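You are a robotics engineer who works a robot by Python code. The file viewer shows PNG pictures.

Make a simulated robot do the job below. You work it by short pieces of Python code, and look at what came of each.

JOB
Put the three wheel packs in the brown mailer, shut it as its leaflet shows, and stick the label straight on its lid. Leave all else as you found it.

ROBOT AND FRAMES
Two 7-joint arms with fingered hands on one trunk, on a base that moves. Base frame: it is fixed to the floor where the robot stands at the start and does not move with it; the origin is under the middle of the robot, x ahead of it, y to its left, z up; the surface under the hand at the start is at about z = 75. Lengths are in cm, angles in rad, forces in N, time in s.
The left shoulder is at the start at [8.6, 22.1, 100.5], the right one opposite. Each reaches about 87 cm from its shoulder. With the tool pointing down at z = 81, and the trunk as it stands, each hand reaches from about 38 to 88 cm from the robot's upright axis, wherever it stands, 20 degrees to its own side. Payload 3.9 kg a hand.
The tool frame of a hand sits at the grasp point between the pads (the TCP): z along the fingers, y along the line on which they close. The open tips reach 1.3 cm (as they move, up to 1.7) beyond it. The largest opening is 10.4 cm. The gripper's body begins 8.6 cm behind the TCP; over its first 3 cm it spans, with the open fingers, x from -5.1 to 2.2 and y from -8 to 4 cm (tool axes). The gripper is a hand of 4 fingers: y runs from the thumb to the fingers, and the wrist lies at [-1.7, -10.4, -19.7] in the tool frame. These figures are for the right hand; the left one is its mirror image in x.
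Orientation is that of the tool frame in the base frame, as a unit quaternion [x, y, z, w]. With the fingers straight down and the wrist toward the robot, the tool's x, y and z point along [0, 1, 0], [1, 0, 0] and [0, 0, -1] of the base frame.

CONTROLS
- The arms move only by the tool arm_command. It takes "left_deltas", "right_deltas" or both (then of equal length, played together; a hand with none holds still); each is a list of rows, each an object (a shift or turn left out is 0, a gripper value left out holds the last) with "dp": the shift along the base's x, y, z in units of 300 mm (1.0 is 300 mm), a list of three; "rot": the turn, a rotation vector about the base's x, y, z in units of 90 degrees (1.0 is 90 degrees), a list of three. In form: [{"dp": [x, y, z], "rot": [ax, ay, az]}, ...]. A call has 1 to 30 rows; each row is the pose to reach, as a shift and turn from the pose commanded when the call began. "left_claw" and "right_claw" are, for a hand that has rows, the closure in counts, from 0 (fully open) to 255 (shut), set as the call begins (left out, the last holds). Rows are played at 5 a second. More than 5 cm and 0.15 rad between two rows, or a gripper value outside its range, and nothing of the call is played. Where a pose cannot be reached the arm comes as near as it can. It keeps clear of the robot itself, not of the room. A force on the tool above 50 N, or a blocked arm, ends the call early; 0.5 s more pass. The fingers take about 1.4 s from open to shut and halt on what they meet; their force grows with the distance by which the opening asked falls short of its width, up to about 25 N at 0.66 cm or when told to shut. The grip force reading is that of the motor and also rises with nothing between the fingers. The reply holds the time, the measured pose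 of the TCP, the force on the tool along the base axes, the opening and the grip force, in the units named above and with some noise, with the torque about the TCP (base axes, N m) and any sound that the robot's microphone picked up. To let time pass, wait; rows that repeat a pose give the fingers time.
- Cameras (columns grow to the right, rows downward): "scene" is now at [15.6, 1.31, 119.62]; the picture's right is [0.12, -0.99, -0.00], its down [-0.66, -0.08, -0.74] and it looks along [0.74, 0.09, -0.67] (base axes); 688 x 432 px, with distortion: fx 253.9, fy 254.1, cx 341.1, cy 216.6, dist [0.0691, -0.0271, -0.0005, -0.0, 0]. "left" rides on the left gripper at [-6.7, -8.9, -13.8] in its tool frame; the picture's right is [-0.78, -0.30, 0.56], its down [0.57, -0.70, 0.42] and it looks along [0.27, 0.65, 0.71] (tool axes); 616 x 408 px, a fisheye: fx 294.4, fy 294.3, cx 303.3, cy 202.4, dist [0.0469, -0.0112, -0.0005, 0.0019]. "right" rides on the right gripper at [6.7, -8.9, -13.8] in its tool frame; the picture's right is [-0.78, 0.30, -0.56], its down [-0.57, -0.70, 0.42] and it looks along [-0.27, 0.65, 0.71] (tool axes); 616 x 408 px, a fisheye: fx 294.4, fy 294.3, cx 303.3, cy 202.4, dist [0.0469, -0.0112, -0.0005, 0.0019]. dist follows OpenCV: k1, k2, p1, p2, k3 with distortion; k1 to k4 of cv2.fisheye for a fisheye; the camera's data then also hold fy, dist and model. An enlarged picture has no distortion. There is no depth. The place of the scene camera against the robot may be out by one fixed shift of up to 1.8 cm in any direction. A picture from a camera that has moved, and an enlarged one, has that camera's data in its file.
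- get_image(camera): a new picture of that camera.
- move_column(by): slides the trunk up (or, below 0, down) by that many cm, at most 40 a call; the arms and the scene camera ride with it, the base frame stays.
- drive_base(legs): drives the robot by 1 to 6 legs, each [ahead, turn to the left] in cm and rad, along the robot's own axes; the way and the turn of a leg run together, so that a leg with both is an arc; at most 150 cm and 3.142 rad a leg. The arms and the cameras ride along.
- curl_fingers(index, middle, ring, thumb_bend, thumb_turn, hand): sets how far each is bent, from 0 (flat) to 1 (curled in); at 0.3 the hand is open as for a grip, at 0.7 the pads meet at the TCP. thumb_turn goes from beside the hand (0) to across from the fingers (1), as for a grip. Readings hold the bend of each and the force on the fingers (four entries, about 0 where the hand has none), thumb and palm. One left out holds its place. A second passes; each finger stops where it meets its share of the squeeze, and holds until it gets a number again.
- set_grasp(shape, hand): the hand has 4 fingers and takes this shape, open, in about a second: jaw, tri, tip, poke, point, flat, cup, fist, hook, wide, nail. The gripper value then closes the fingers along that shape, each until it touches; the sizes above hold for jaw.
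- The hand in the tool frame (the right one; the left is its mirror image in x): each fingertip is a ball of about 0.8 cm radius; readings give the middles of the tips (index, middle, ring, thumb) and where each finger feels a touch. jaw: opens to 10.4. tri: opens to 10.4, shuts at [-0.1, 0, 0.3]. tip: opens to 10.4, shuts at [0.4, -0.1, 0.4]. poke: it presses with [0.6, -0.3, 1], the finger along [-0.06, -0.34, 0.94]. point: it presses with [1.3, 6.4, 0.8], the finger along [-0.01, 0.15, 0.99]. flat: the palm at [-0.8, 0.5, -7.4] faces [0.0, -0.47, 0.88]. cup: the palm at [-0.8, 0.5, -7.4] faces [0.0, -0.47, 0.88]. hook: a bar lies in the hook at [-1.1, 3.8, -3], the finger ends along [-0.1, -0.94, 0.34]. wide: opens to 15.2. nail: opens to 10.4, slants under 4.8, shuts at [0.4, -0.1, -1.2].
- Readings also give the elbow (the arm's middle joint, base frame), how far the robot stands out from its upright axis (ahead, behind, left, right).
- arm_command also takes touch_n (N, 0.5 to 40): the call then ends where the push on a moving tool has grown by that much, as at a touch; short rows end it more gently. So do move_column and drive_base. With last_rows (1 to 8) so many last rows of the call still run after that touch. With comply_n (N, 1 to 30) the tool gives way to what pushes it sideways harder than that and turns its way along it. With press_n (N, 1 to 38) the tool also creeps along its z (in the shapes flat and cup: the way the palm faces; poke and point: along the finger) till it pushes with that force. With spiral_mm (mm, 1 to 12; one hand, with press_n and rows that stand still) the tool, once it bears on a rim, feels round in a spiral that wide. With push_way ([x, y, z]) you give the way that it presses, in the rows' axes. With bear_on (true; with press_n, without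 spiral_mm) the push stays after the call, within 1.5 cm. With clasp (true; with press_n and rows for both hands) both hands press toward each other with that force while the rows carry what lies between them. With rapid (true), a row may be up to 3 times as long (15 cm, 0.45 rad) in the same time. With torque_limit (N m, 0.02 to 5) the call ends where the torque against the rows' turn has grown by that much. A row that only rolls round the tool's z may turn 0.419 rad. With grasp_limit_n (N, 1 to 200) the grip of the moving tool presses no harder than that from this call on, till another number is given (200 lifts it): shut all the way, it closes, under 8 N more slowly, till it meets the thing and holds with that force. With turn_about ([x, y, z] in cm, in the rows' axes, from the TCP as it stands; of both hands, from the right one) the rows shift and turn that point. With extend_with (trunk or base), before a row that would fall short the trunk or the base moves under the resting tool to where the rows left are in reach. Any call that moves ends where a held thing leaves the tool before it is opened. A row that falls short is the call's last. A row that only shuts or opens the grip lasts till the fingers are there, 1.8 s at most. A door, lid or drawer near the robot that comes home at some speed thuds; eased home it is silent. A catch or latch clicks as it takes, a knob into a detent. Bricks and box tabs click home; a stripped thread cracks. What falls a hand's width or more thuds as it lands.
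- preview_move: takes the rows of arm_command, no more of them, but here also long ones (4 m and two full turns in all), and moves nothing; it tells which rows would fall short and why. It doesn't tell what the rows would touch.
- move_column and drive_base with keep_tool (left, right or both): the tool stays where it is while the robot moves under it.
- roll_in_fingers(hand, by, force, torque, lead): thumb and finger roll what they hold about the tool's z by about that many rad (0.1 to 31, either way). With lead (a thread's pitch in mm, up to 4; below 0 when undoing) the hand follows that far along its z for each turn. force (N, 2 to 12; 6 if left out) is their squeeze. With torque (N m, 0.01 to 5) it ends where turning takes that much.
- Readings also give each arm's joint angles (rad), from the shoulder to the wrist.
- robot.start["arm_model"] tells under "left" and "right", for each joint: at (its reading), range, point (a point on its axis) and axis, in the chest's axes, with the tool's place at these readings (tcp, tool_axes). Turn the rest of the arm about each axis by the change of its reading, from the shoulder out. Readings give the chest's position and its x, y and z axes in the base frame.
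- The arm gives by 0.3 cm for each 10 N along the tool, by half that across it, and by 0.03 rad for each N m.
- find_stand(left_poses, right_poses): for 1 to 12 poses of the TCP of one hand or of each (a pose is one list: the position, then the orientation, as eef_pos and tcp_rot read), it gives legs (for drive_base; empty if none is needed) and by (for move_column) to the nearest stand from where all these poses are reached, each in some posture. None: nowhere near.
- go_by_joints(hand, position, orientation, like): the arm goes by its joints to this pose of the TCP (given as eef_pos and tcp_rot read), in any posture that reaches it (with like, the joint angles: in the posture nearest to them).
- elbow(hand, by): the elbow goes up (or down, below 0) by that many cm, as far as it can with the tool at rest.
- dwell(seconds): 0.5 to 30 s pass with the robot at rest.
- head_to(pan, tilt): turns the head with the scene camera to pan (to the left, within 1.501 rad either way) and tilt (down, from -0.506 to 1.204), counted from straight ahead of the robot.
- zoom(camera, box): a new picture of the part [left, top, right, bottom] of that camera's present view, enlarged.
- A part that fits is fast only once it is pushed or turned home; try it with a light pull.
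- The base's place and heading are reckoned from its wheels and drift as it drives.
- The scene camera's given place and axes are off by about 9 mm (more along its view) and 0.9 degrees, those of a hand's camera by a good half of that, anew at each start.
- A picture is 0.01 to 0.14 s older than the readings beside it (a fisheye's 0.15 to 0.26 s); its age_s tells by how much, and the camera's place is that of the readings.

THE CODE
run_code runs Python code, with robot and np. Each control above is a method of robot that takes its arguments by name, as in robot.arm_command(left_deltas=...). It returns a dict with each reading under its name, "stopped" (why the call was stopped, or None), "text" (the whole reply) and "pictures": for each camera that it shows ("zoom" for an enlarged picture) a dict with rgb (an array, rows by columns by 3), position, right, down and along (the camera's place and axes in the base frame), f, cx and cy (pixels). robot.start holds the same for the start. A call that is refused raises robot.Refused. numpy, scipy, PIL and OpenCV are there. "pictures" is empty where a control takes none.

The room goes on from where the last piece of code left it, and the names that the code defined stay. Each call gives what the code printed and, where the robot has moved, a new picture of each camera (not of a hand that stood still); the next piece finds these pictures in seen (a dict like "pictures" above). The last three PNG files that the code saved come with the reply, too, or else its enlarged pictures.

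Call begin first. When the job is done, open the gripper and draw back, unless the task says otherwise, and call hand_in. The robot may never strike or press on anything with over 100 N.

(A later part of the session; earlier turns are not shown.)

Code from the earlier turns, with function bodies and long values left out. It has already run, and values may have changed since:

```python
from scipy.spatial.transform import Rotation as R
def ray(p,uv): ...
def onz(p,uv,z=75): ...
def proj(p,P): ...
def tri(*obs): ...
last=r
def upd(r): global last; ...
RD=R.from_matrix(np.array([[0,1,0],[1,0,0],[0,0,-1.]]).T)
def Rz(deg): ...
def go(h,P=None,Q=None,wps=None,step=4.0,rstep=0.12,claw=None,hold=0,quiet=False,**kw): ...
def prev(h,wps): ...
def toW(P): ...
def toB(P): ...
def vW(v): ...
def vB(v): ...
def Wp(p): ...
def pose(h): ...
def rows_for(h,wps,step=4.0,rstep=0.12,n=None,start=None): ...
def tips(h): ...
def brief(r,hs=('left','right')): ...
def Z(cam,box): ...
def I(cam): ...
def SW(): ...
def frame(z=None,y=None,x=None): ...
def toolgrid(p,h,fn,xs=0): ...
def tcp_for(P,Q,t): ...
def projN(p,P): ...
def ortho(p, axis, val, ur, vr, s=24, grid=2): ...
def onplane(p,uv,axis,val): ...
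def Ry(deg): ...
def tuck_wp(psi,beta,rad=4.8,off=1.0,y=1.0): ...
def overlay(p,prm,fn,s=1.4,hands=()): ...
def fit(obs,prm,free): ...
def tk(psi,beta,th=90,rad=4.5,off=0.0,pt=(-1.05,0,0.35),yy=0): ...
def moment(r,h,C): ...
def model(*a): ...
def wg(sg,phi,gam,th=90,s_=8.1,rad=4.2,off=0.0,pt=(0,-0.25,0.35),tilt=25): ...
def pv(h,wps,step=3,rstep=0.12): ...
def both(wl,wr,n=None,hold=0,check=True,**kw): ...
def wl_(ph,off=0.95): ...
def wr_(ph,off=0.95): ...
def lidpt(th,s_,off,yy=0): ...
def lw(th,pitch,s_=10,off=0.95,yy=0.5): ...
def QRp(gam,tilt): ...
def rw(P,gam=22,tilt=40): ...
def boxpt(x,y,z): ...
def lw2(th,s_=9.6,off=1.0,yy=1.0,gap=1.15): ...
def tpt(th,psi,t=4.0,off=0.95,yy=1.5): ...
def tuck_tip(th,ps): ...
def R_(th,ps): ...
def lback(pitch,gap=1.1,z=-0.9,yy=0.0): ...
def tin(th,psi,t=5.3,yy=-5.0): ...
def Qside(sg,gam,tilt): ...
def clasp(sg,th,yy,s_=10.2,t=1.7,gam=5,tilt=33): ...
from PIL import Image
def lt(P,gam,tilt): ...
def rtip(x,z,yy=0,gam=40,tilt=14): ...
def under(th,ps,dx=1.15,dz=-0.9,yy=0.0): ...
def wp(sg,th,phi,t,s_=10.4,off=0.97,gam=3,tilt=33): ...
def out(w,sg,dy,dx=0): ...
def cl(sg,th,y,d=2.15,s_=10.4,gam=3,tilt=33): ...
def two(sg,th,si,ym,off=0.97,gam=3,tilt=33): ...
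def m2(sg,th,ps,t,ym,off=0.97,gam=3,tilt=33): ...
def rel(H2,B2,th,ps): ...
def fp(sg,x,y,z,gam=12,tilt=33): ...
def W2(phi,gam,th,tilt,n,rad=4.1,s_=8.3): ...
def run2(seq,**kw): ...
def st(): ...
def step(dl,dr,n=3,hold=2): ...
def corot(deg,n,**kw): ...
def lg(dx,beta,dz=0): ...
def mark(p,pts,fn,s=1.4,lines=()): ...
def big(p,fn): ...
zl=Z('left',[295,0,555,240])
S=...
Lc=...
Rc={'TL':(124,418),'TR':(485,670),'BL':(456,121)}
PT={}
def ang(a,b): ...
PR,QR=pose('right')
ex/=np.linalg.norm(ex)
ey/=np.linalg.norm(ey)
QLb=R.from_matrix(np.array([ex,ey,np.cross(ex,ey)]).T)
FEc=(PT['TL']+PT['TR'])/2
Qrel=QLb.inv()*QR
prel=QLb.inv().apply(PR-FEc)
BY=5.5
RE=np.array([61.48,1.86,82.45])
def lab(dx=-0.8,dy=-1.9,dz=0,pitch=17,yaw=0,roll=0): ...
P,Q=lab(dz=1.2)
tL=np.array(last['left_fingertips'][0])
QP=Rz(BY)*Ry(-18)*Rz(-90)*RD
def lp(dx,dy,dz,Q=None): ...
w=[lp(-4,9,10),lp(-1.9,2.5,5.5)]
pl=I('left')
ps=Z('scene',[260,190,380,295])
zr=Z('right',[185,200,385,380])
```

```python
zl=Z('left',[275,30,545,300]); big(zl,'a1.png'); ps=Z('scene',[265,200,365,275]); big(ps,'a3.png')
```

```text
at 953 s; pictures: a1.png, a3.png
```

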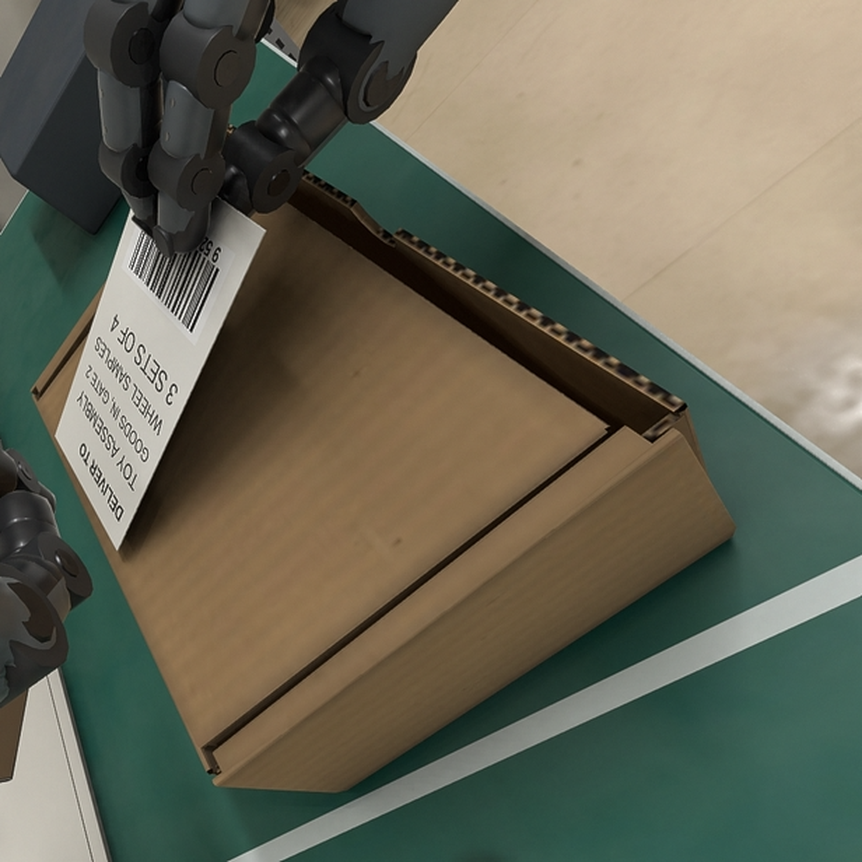

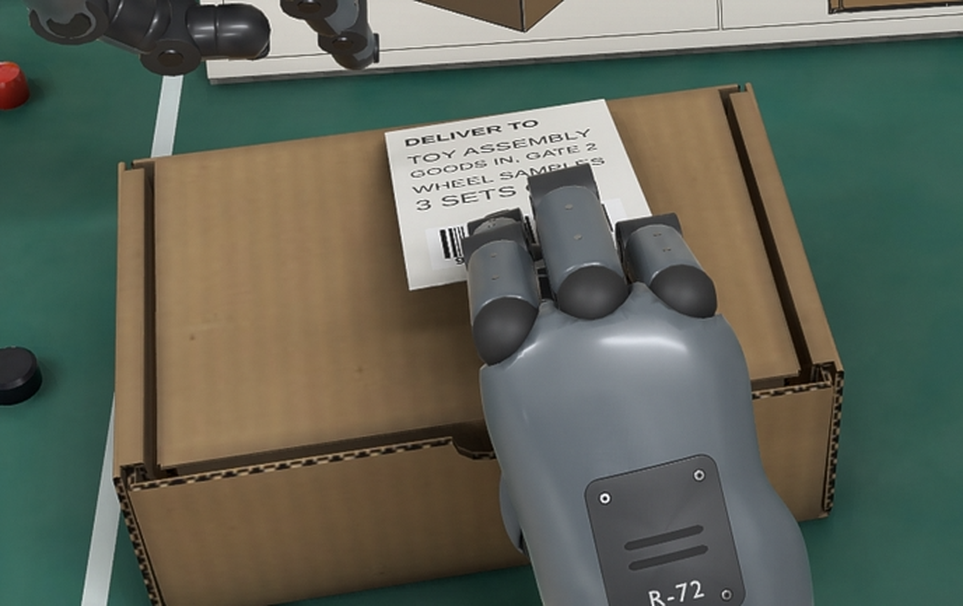

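```python
S={'TL':(386,133),'TR':(604,99),'BL':(409,291),'bRL':(119,163),'bRR':(748,84),'bFL':(114,478),'lidFL':(160,469),'lidRR':(720,91),'lidRL':(155,165)}
Lc={'TL':(118,551),'TR':(55,435),'BL':(266,229),'bRL':(215,785),'bRR':(31,392),'bFL':(676,428),'lidFL':(608,429),'lidRR':(38,402),'lidRL':(203,747)}
PT={}
for k in S:
    X,e=tri((ps,np.array(S[k])/1.4),(zl,np.array(Lc[k])/1.4)); PT[k]=X; print(k,X,e)
print('label long',ang(PT['TL'],PT['BL']),'short',ang(PT['TL'],PT['TR']))
print('box long',ang(PT['bRL'],PT['bRR']),'short',ang(PT['bRL'],PT['bFL']),'lid',ang(PT['lidRL'],PT['lidFL']),ang(PT['lidRL'],PT['lidRR']))
O=(PT['bRL']+PT['bRR'])/2; a=ang(PT['bRL'],PT['bRR'])[1]-90
for k in PT: print(k,Rz(-a).apply(PT[k]-O).round(2))
```

```text
TL [60.18  3.76 83.32] [0.1, 0.1]
TR [60.99 -3.8  83.53] [0.06, 0.06]
BL [49.28  2.67 86.99] [0.1, 0.1]
bRL [60.15 12.87 82.85] [0.07, 0.07]
bRR [62.19 -9.01 82.72] [0.04, 0.04]
bFL [46.6  11.64 82.92] [0.01, 0.01]
lidFL [47.31 10.5  82.26] [0.03, 0.03]
lidRR [62.   -7.99 82.66] [0.03, 0.03]
lidRL [60.12 11.66 82.72] [0.03, 0.03]
label long (np.float64(11.55), np.float64(5.71), np.float64(-18.52)) short (np.float64(7.61), np.float64(96.12), np.float64(-1.58))
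box long (np.float64(21.98), np.float64(95.33), np.float64(0.34)) short (np.float64(13.61), np.float64(5.19), np.float64(-0.29)) lid (np.float64(12.87), np.float64(5.17), np.float64(2.05)) (np.float64(19.74), np.float64(95.47), np.float64(0.17))
TL [-0.82  1.91  0.53]
TR [-0.71 -5.69  0.75]
BL [-11.77   1.84   4.2 ]
bRL [ 0.   10.99  0.06]
bRR [ -0.   -10.99  -0.06]
bFL [-13.61  11.02   0.14]
lidFL [-13.     9.82  -0.52]
lidRR [-0.1  -9.95 -0.12]
lidRL [-0.14  9.79 -0.06]
at 953 s; pictures: none, as the robot has not moved
```

```python
PR,QR=pose('right'); F=(PT['TL']+PT['TR'])/2
Rr=Rz(BY-0.6)*R.from_euler('x',1.9,degrees=True)*Rz(-BY)
P1=F+Rr.apply(PR-F); Q1=Rr*QR
r=go('right',wps=[(P1+[0,0,-0.2],Q1,3),(P1+[0,0,-0.78],Q1,5)],hold=2)
RE=np.array([61.3,1.9,82.5]); BY=5.3
r=go('left',wps=[(*lp(-2.0,-1.9,3.0),4)],hold=1)
zl=Z('left',[255,30,525,300]); big(zl,'a1.png'); ps=Z('scene',[265,200,365,275]); mark(ps,list(tips('left')[:1]),'a3.png')
```

```text
right posW [-2.29 -6.95  2.98] F [ 0.19  0.06 -0.6 ] w 0.01 gf 8.6 ff [3.9, 2.7, 0.1, 0.1, 6.5, 0.0]
  >> None ["right joints allow a turn about the tool's z of: [1.047, -5.934]"]
Traceback (most recent call last):
  File "code211", line 6, in <module>
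    r=go('left',wps=[(*lp(-2.0,-1.9,3.0),4)],hold=1)
  File "code6", line 45, in go
    r=upd(robot.arm_command(**a,**kw))
          ~~~~~~~~~~~~~~~~~^^^^^^^^^^
Refused: row 1 steps farther than a row can; nothing moved
at 955 s; pictures: scene, right
```

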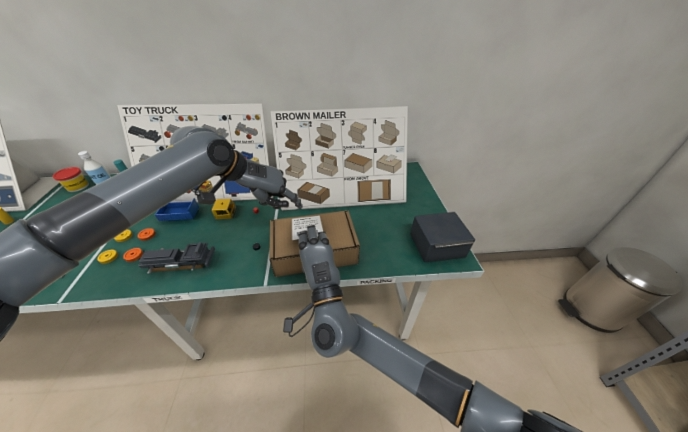

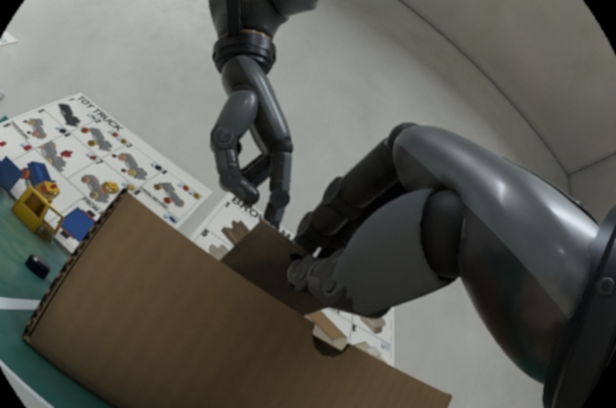

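```python
O=np.array([8.16,8.11,0.0])
print(pose('left'),pose('right')[0])
zl=Z('left',[255,30,525,300]); big(zl,'a1.png'); ps=Z('scene',[265,200,365,275]); big(ps,'a3.png'); print(zl['position'],ps['position'])
```

```text
(array([59.84, 10.91, 88.13]), Rotation.from_matrix(array([[ 0.95,  0.1 ,  0.31],
                            [ 0.09, -1.  ,  0.03],
                            [ 0.31,  0.  , -0.95]]))) [50.21  2.65 85.77]
[48.36 18.78 99.14] [  7.69  -1.41 131.42]
at 955 s; pictures: a1.png, a3.png
```

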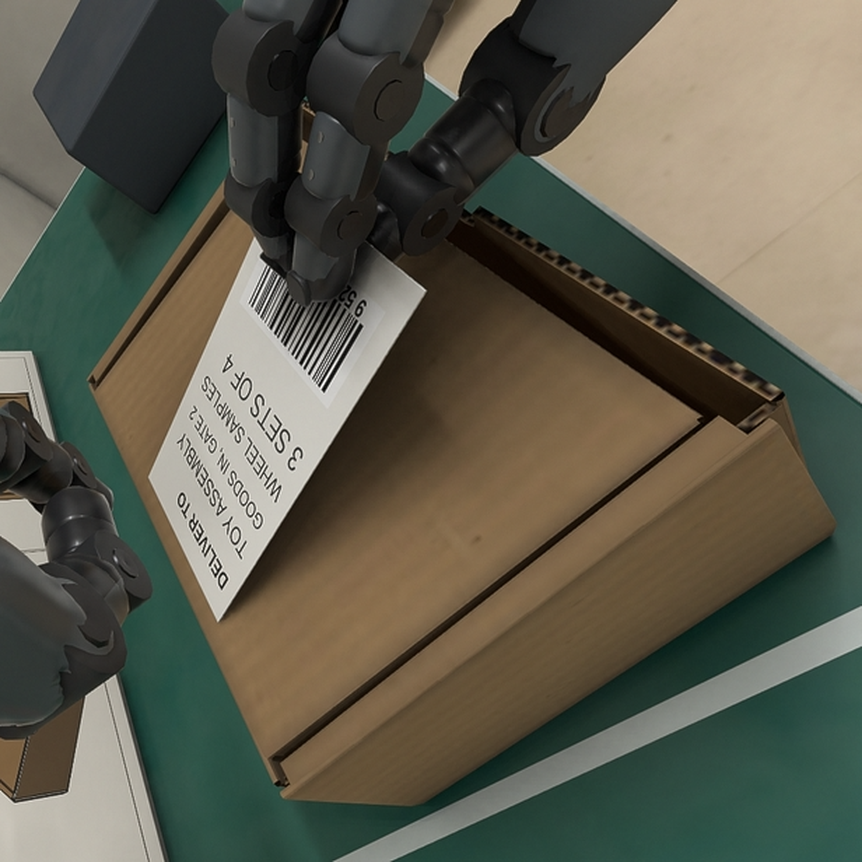

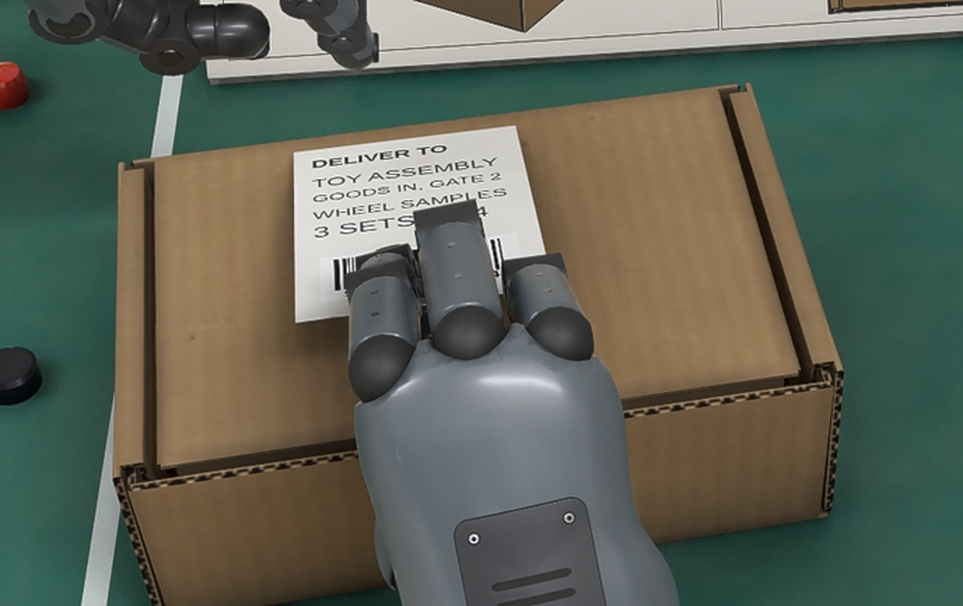

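```python
PR,QR=pose('right')
r=go('right',wps=[(PR+[0,0,0.9],QR,6)],hold=1,touch_n=2.5)
zl=Z('left',[255,30,525,300]); big(zl,'a1.png'); ps=Z('scene',[265,200,365,275]); big(ps,'a3.png')
```

```text
right posW [50.28  2.45 86.67] F [0.36 0.53 0.4 ] w 0.01 gf 7.6 ff [3.9, 2.7, 0.1, 0.1, 6.6, 0.0]
  >> None ["right joints allow a turn about the tool's z of: [1.047, -5.934]"]
at 956 s; pictures: scene, right, a1.png, a3.png
```

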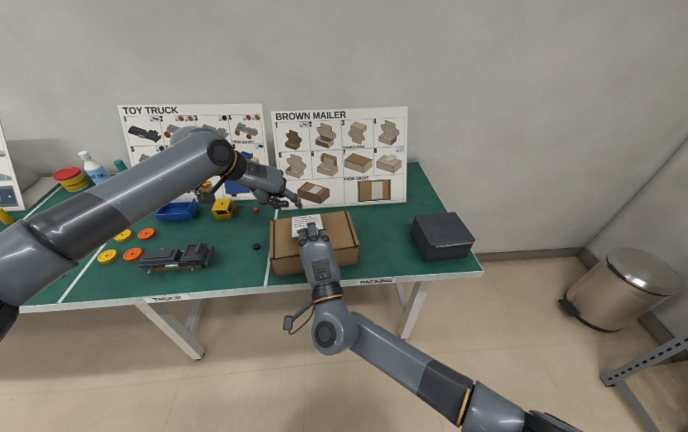

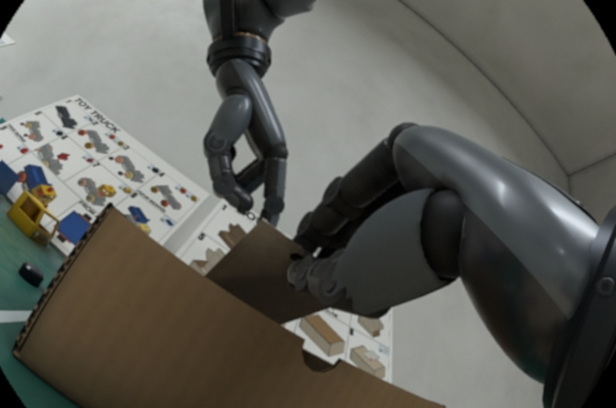

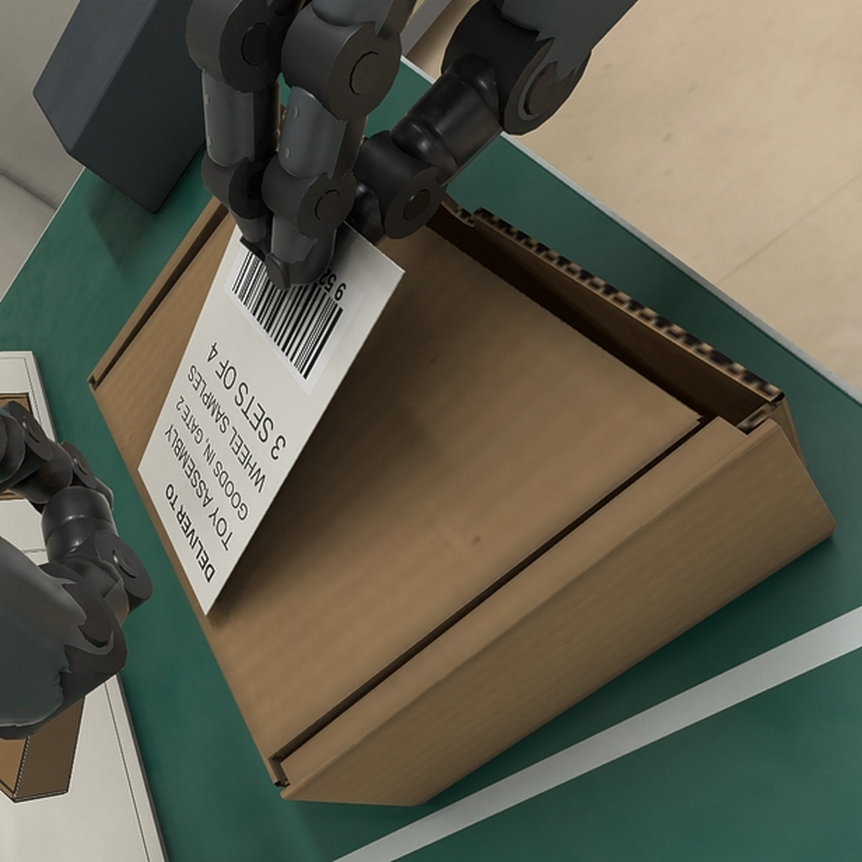

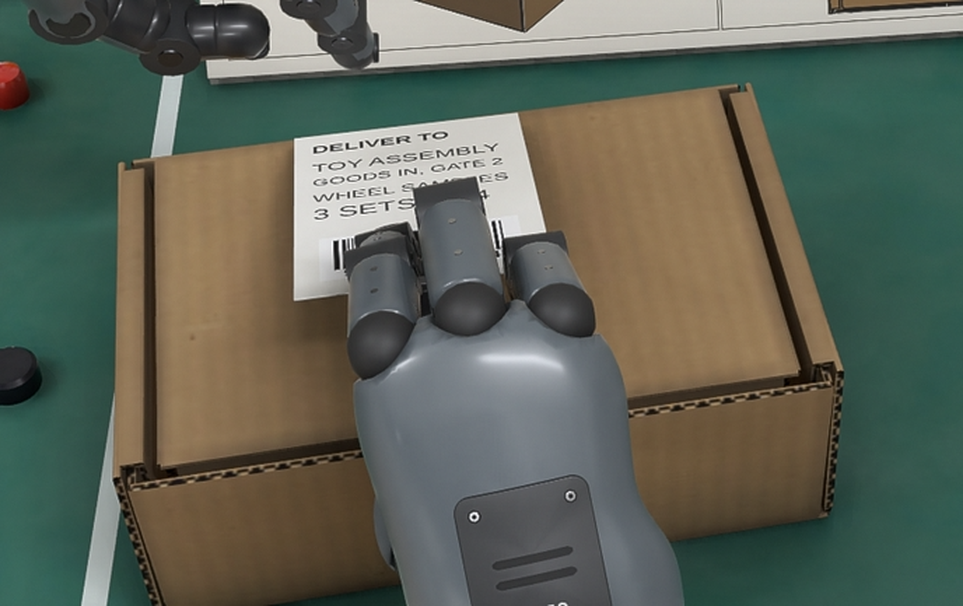

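```python
PR,QR=pose('right')
r=go('right',wps=[(np.array([50.55,-0.9,86.6]),QR,6)],hold=2)
zl=Z('left',[275,30,545,300]); big(zl,'a1.png'); ps=Z('scene',[265,200,365,275]); big(ps,'a3.png')
```

```text
right posW [50.58 -0.95 86.42] F [ 0.24 -0.45  0.1 ] w 0.01 gf 8.0 ff [4.0, 2.6, 0.0, 0.1, 6.6, 0.0]
  >> None ["right joints allow a turn about the tool's z of: [1.222, -6.109]"]
at 958 s; pictures: scene, right, a1.png, a3.png
```

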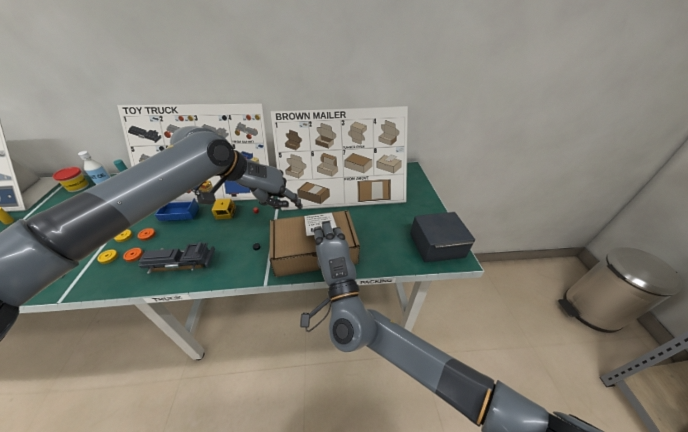

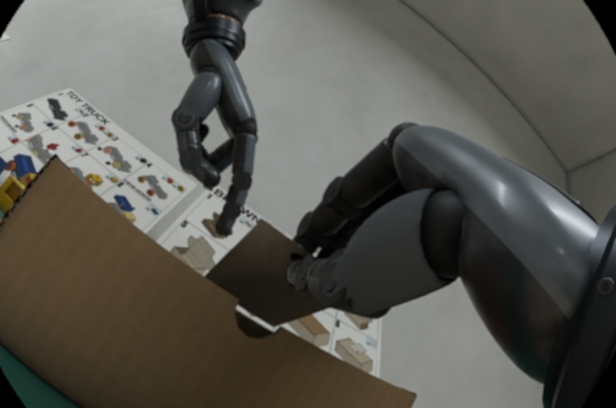

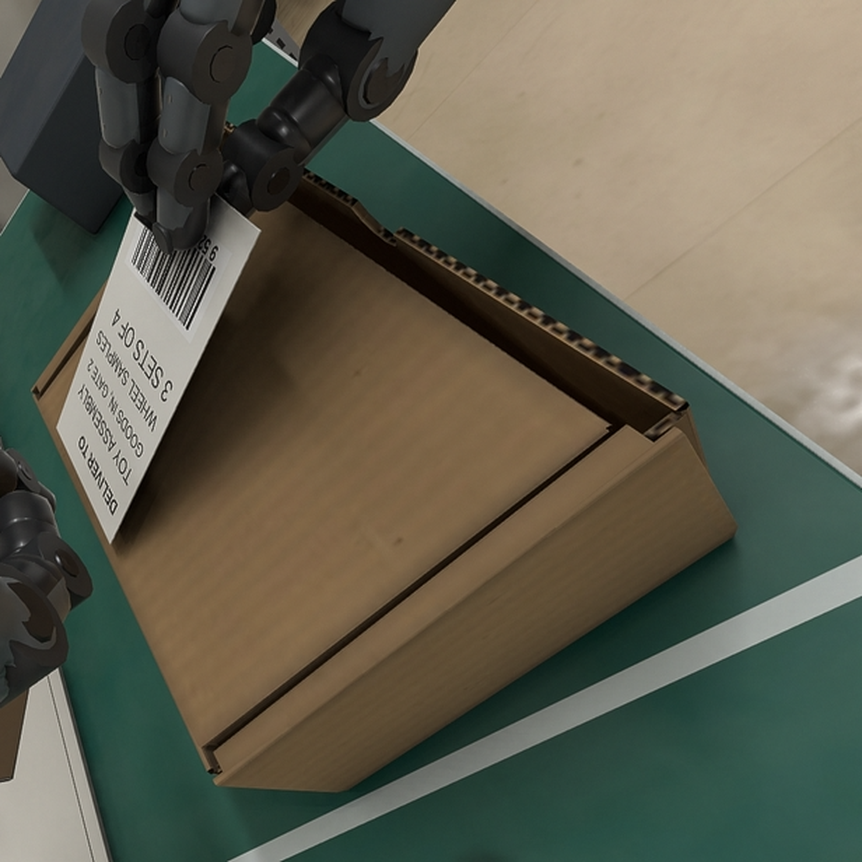

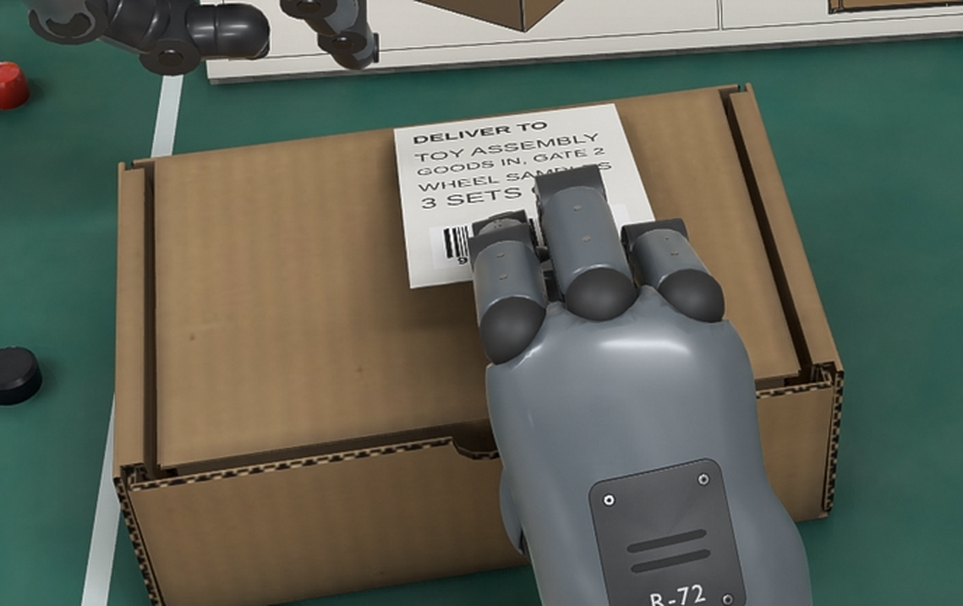

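```python
S.update({'TL':(394,129),'TR':(614,103),'BL':(410,289)}); Lc.update({'TL':(110,544),'TR':(56,428),'BL':(261,230)})
for k in S: PT[k]=tri((ps,np.array(S[k])/1.4),(zl,np.array(Lc[k])/1.4))[0]
print('label long',ang(PT['TL'],PT['BL']),'short',ang(PT['TL'],PT['TR']))
print('box long',ang(PT['bRL'],PT['bRR']),'short',ang(PT['bRL'],PT['bFL']))
Ob=(PT['bRL']+PT['bRR'])/2; ab=ang(PT['bRL'],PT['bRR'])[1]-90
for k in PT: print(k,Rz(-ab).apply(PT[k]-Ob).round(2))
```

```text
label long (np.float64(11.44), np.float64(4.32), np.float64(-17.86)) short (np.float64(7.62), np.float64(94.67), np.float64(0.38))
box long (np.float64(21.98), np.float64(95.3), np.float64(0.29)) short (np.float64(13.63), np.float64(5.18), np.float64(-0.34))
TL [-0.83  1.61  0.75]
TR [-0.91 -6.01  0.7 ]
BL [-11.72   1.8    4.26]
bRL [ 0.   10.99  0.06]
bRR [ -0.   -10.99  -0.05]
bFL [-13.63  11.02   0.14]
lidFL [-13.02   9.82  -0.52]
lidRR [-0.09 -9.95 -0.11]
lidRL [-0.14  9.79 -0.08]
at 958 s; pictures: none, as the robot has not moved
```

```python
PR,QR=pose('right')
Q1=Rz(0.7)*QR; P1=PR+[0.07,0.1,0]
r=go('right',wps=[(P1+[0,0,-0.1],Q1,3),(P1+[0,0,-0.85],Q1,6)],hold=2)
RE=np.array([61.3,1.9,82.5]); BY=5.3
w=[(*lp(-2.0,-1.95,2.6),5)]
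if pv('left',w): r=go('left',wps=w,hold=1)
zl=Z('left',[255,30,525,300]); big(zl,'a1.png'); ps=Z('scene',[265,200,365,275]); mark(ps,list(tips('left')[:1]),'a3.png')
```

```text
right posW [50.72 -0.78 85.73] F [-0.03  0.1  -0.3 ] w 0.01 gf 8.6 ff [3.9, 2.4, 0.0, 0.0, 6.3, 0.0]
  >> None ["right joints allow a turn about the tool's z of: [1.222, -6.109]"]
5 every row is in reach
left posW [60.22  6.53 85.46] F [ 0.49  0.78 -0.3 ] w 9.58 gf 0.0 ff [0.0, 0.0, 0.0, 0.0, 0.1, 0.0]
  >> None ["left joints allow a turn about the tool's z of: [1.222, -3.665]"]
at 962 s; pictures: scene, right, left, a1.png, a3.png
```

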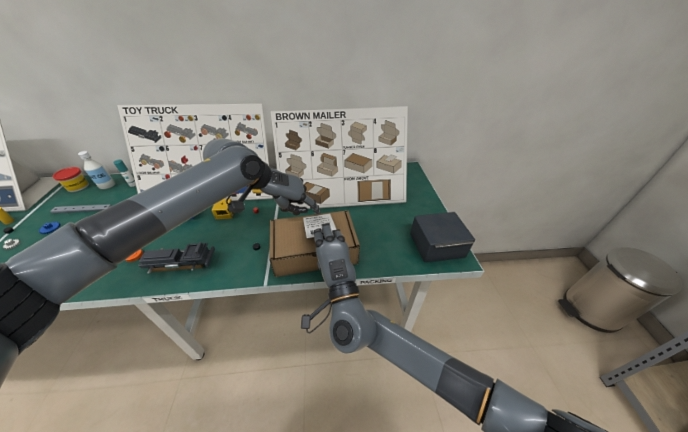

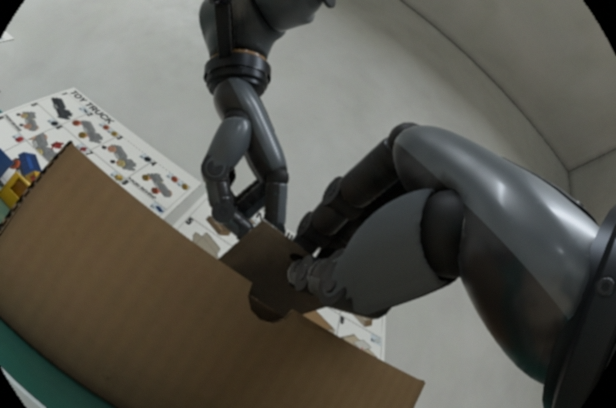

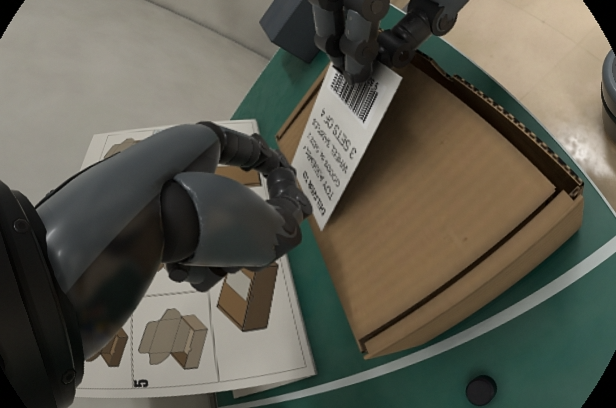

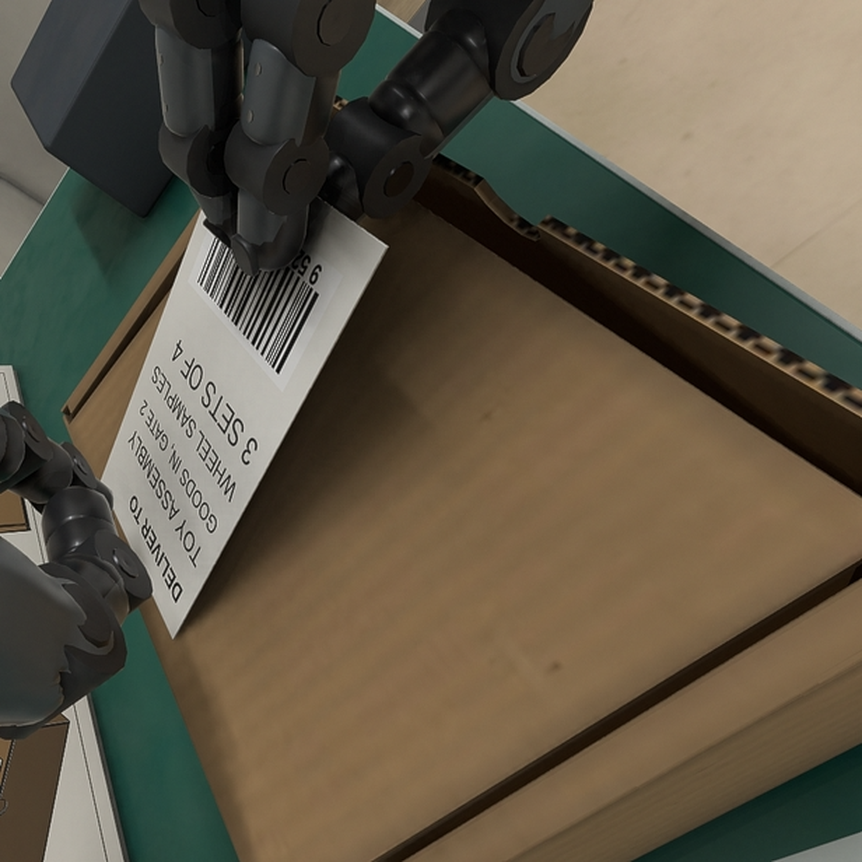

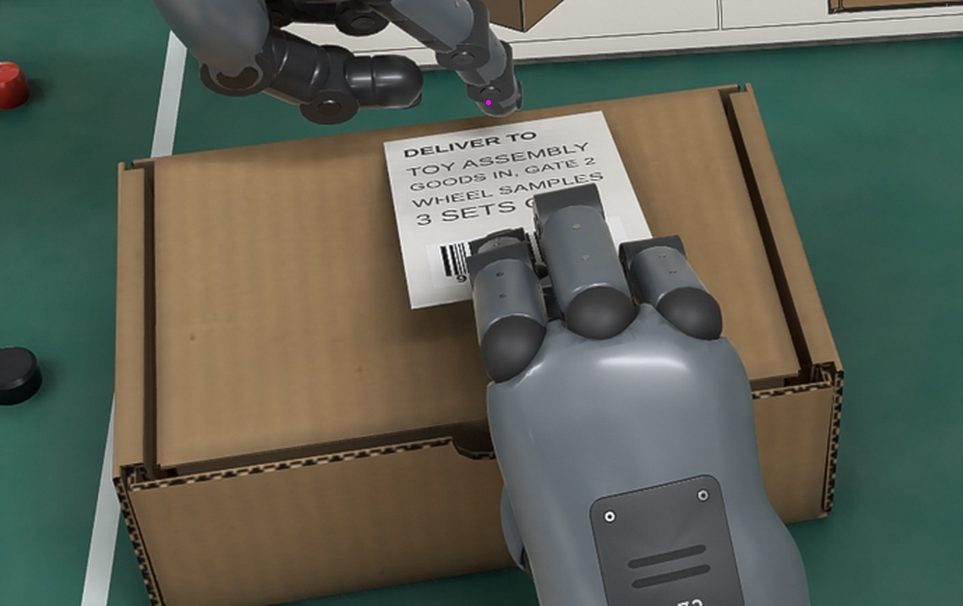

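```python
S2={'TL':(384,143),'TR':(602,111),'BL':(412,309),'bRR':(748,84),'lidRR':(720,91)}; L2={'TL':(173,639),'TR':(103,478),'BL':(389,247),'bRR':(61,410),'lidRR':(70,421)}
P2={}
for k in S2:
    P2[k],e=tri((ps,np.array(S2[k])/1.4),(zl,np.array(L2[k])/1.4)); print(k,Rz(-ab).apply(P2[k]-Ob).round(2),e)
print('label long',ang(P2['TL'],P2['BL']),'short',ang(P2['TL'],P2['TR']))
a_=onz(ps,np.array(S2['TL'])/1.4,82.7); b_=onz(ps,np.array(S2['TR'])/1.4,82.7); print(ang(a_,b_), ang(onz(ps,np.array(S['bRL'])/1.4,82.75),onz(ps,np.array(S['bRR'])/1.4,82.75)))
print(np.degrees((pose('right')[1]*QR.inv()).as_rotvec()))
```

```text
TL [-0.9   2.03  0.15] [0.11, 0.11]
TR [-0.84 -5.59  0.17] [0.15, 0.15]
BL [-11.82   1.86   3.41] [0.15, 0.15]
bRR [ -0.21 -10.95   0.06] [0.08, 0.08]
lidRR [-0.39 -9.89  0.06] [0.1, 0.1]
label long (np.float64(11.4), np.float64(6.2), np.float64(-16.62)) short (np.float64(7.62), np.float64(95.8), np.float64(-0.23))
(np.float64(7.67), np.float64(96.58), np.float64(0.0)) (np.float64(21.98), np.float64(94.87), np.float64(0.0))
[-0.01  0.07  0.52]
at 962 s; pictures: none, as the robot has not moved
```

```python
PR,QR=pose('right'); F=(P2['TL']+P2['TR'])/2; assert F[2]>80 and PR[2]>80
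Rr=Rz(-0.9)
r=go('right',wps=[(F+Rr.apply(PR-F)+[0,0,-0.05],Rr*QR,3)],hold=2)
ps=Z('scene',[265,200,365,275]); big(ps,'a3.png')
r=go('left',wps=[(*lp(-2.0,-1.95,1.6),4)],hold=1)
for dz in (1.35,1.2,1.05,0.9,0.75):
    r=go('left',wps=[(*lp(-2.0,-1.95,dz),1)],hold=1,quiet=True); f=last['left_finger forces'][0]; print(dz,f,Rz(-BY).apply(tips('left')[0]-RE).round(2),last['right_finger forces'])
    if f>1.5: break
ps2=Z('scene',[265,200,365,275]); big(ps2,'a4.png'); zl=Z('left',[255,30,525,300]); big(zl,'a1.png')
```

```text
right posW [50.64 -0.68 85.68] F [-0.16 -0.15  0.  ] w 0.01 gf 7.8 ff [3.8, 2.4, 0.0, 0.0, 6.1, 0.0]
  >> None ["right joints allow a turn about the tool's z of: [1.222, -6.109]"]
left posW [60.15  6.48 84.38] F [ 0.91 -0.24  0.  ] w 9.58 gf 0.1 ff [0.1, 0.1, 0.0, 0.0, 0.1, 0.0]
  >> None ["left joints allow a turn about the tool's z of: [1.222, -1.92]"]
1.35 0.1 [-1.88 -1.54  1.31] [4.1, 2.3, 0.0, 0.1, 6.2, 0.0]
1.2 3.5 [-1.78 -1.69  1.35] [3.7, 2.3, 0.0, 0.1, 6.5, 0.1]
at 965 s; pictures: scene, left, a3.png, a4.png, a1.png
```

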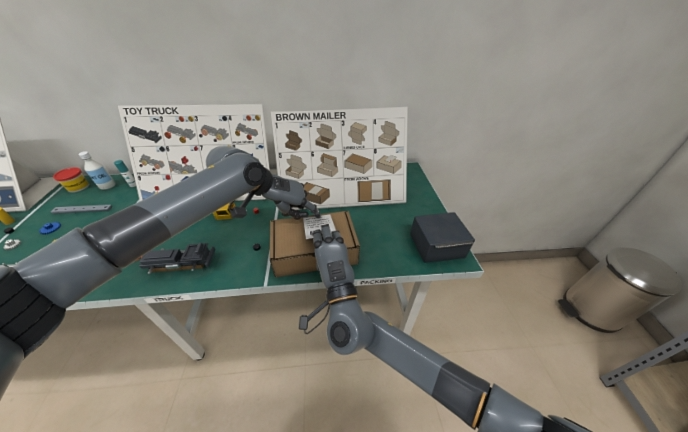

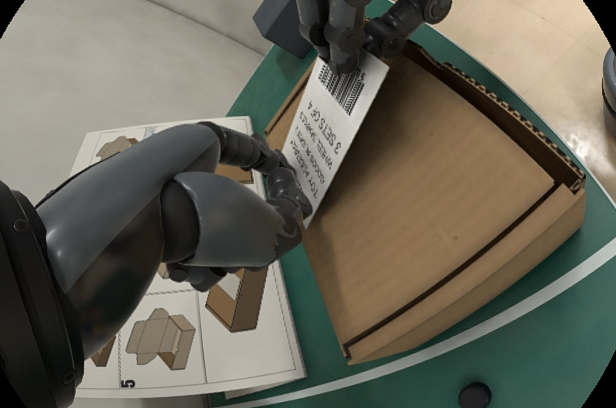

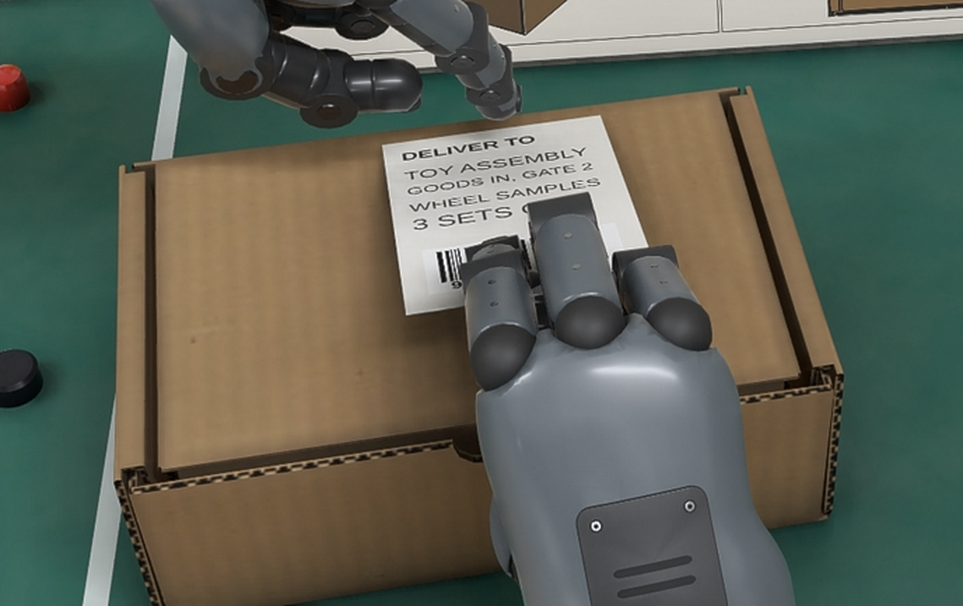

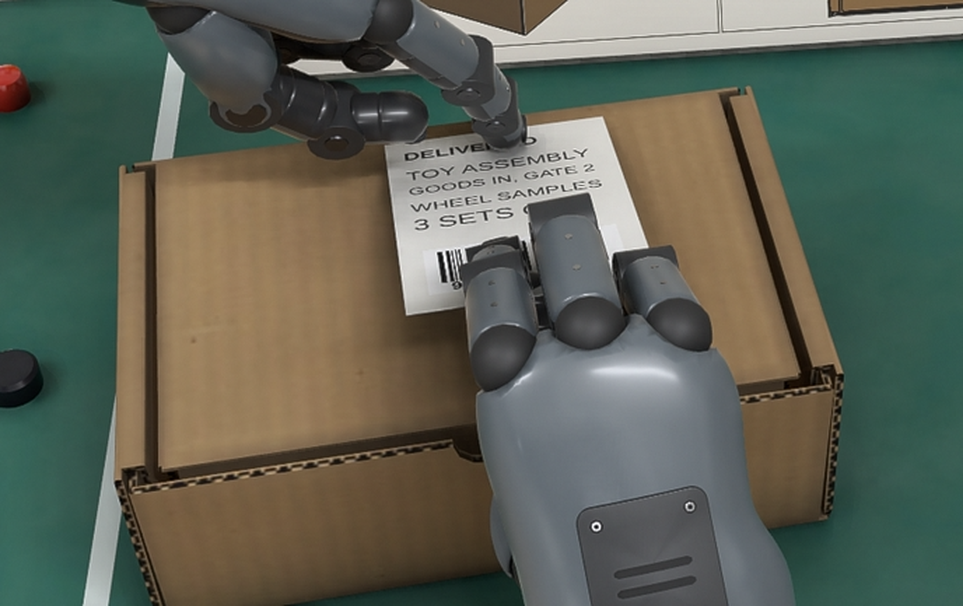

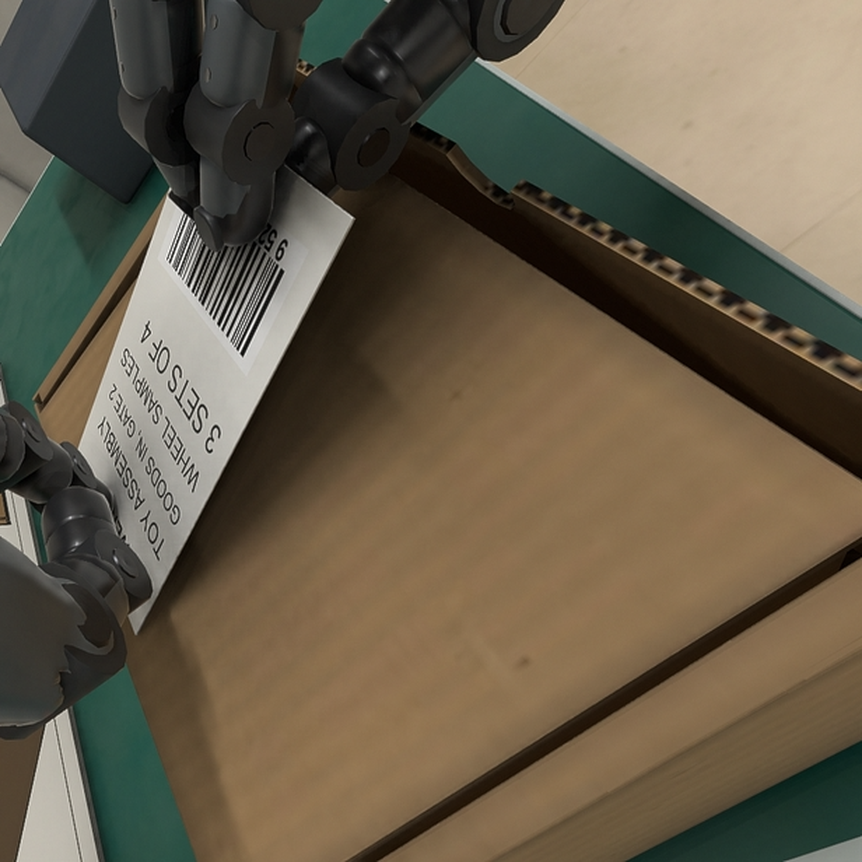

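```python
r=upd(robot.arm_command(left_deltas=[{'dp':[0,0,0]}]*4,press_n=4,push_way=[0,0,-1],bear_on=True)); brief(r,('left',))
PR,QR=pose('right')
r=go('right',wps=[(PR+[0,0,0.3],QR,4)],claw=218,hold=3); brief(r,('left',))
ps2=Z('scene',[265,200,365,275]); big(ps2,'a4.png'); zl=Z('left',[255,30,525,300]); big(zl,'a1.png')
```

```text
left posW [60.27  6.39 84.27] F [2.13 0.55 3.5 ] w 0.0 gf 0.0 ff [4.1, 0.0, 0.0, 0.1, 0.0, 0.0]
  >> None ["left joints allow a turn about the tool's z of: [1.222, -1.745]"]
right posW [50.5  -0.63 85.85] F [ 0.27  0.82 -1.1 ] w 1.67 gf 0.0 ff [0.0, 0.1, 0.0, 0.1, 0.6, 0.1]
  >> None ["right joints allow a turn about the tool's z of: [1.222, -6.109]"]
left posW [60.27  6.4  83.91] F [1.43 0.12 3.8 ] w 0.0 gf 0.1 ff [4.1, 0.0, 0.1, 0.0, 0.0, 0.0]
  >> None ["right joints allow a turn about the tool's z of: [1.222, -6.109]"]
at 969 s; pictures: scene, right, a4.png, a1.png
```

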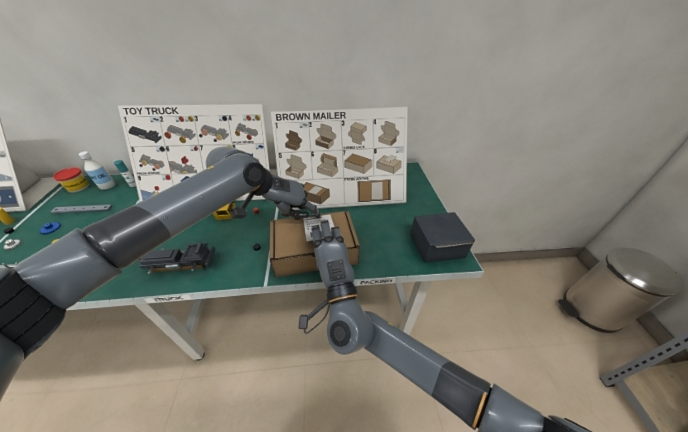

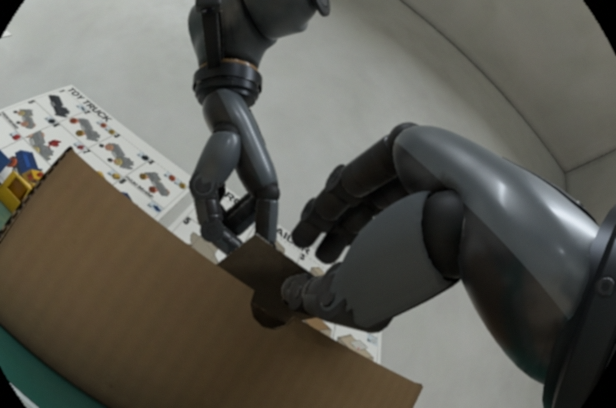

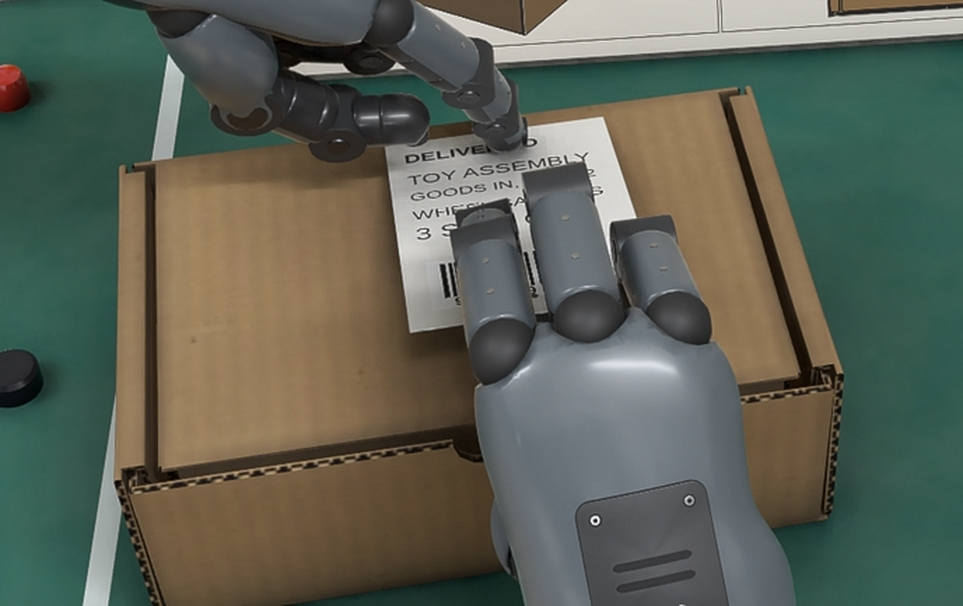

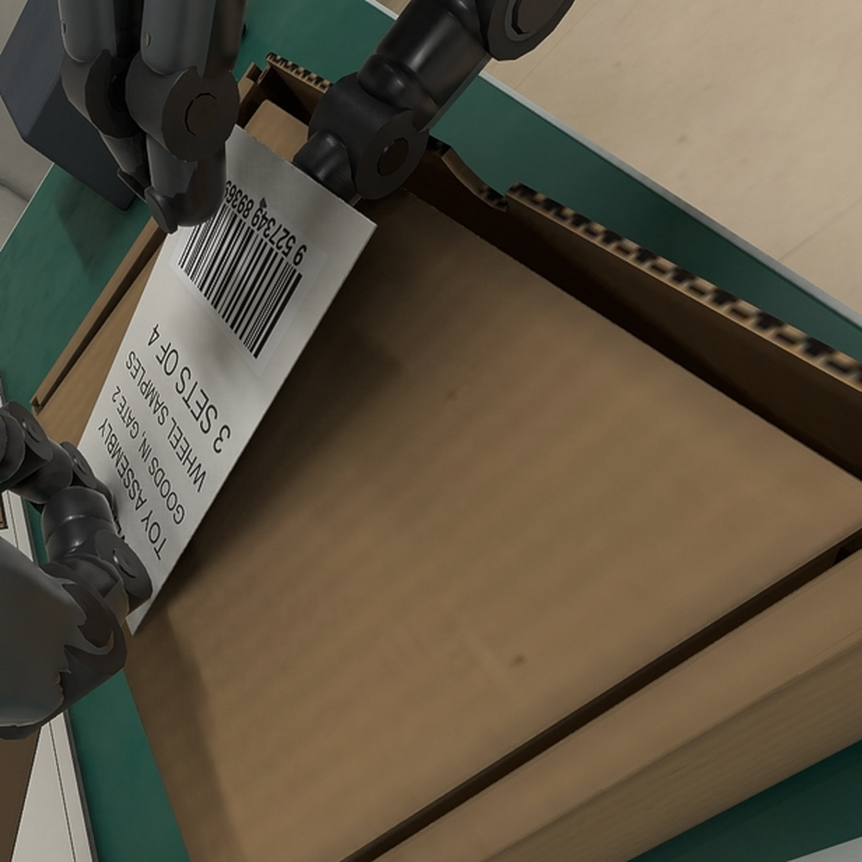

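```python
PR,QR=pose('right')
r=go('right',wps=[(PR+Rz(BY).apply([-2.6,0,0]),QR,13),(PR+Rz(BY).apply([-6,0,1]),QR,3)],hold=3); brief(r,('left',))
ps2=Z('scene',[265,200,365,275]); big(ps2,'a4.png'); zl=Z('left',[255,30,525,300]); big(zl,'a1.png')
```

```text
right posW [44.53 -1.16 87.11] F [0.8  0.45 0.2 ] w 1.55 gf 0.1 ff [0.0, 0.0, 0.0, 0.0, 0.0, 0.1]
  >> None ["right joints allow a turn about the tool's z of: [1.396, -1.047]"]
left posW [60.3   6.4  83.54] F [1.   0.83 3.6 ] w 9.59 gf 0.1 ff [3.1, 0.0, 0.0, 0.0, 0.1, 0.1]
  >> None ["right joints allow a turn about the tool's z of: [1.396, -1.047]"]
at 973 s; pictures: scene, right, left, a4.png, a1.png
```

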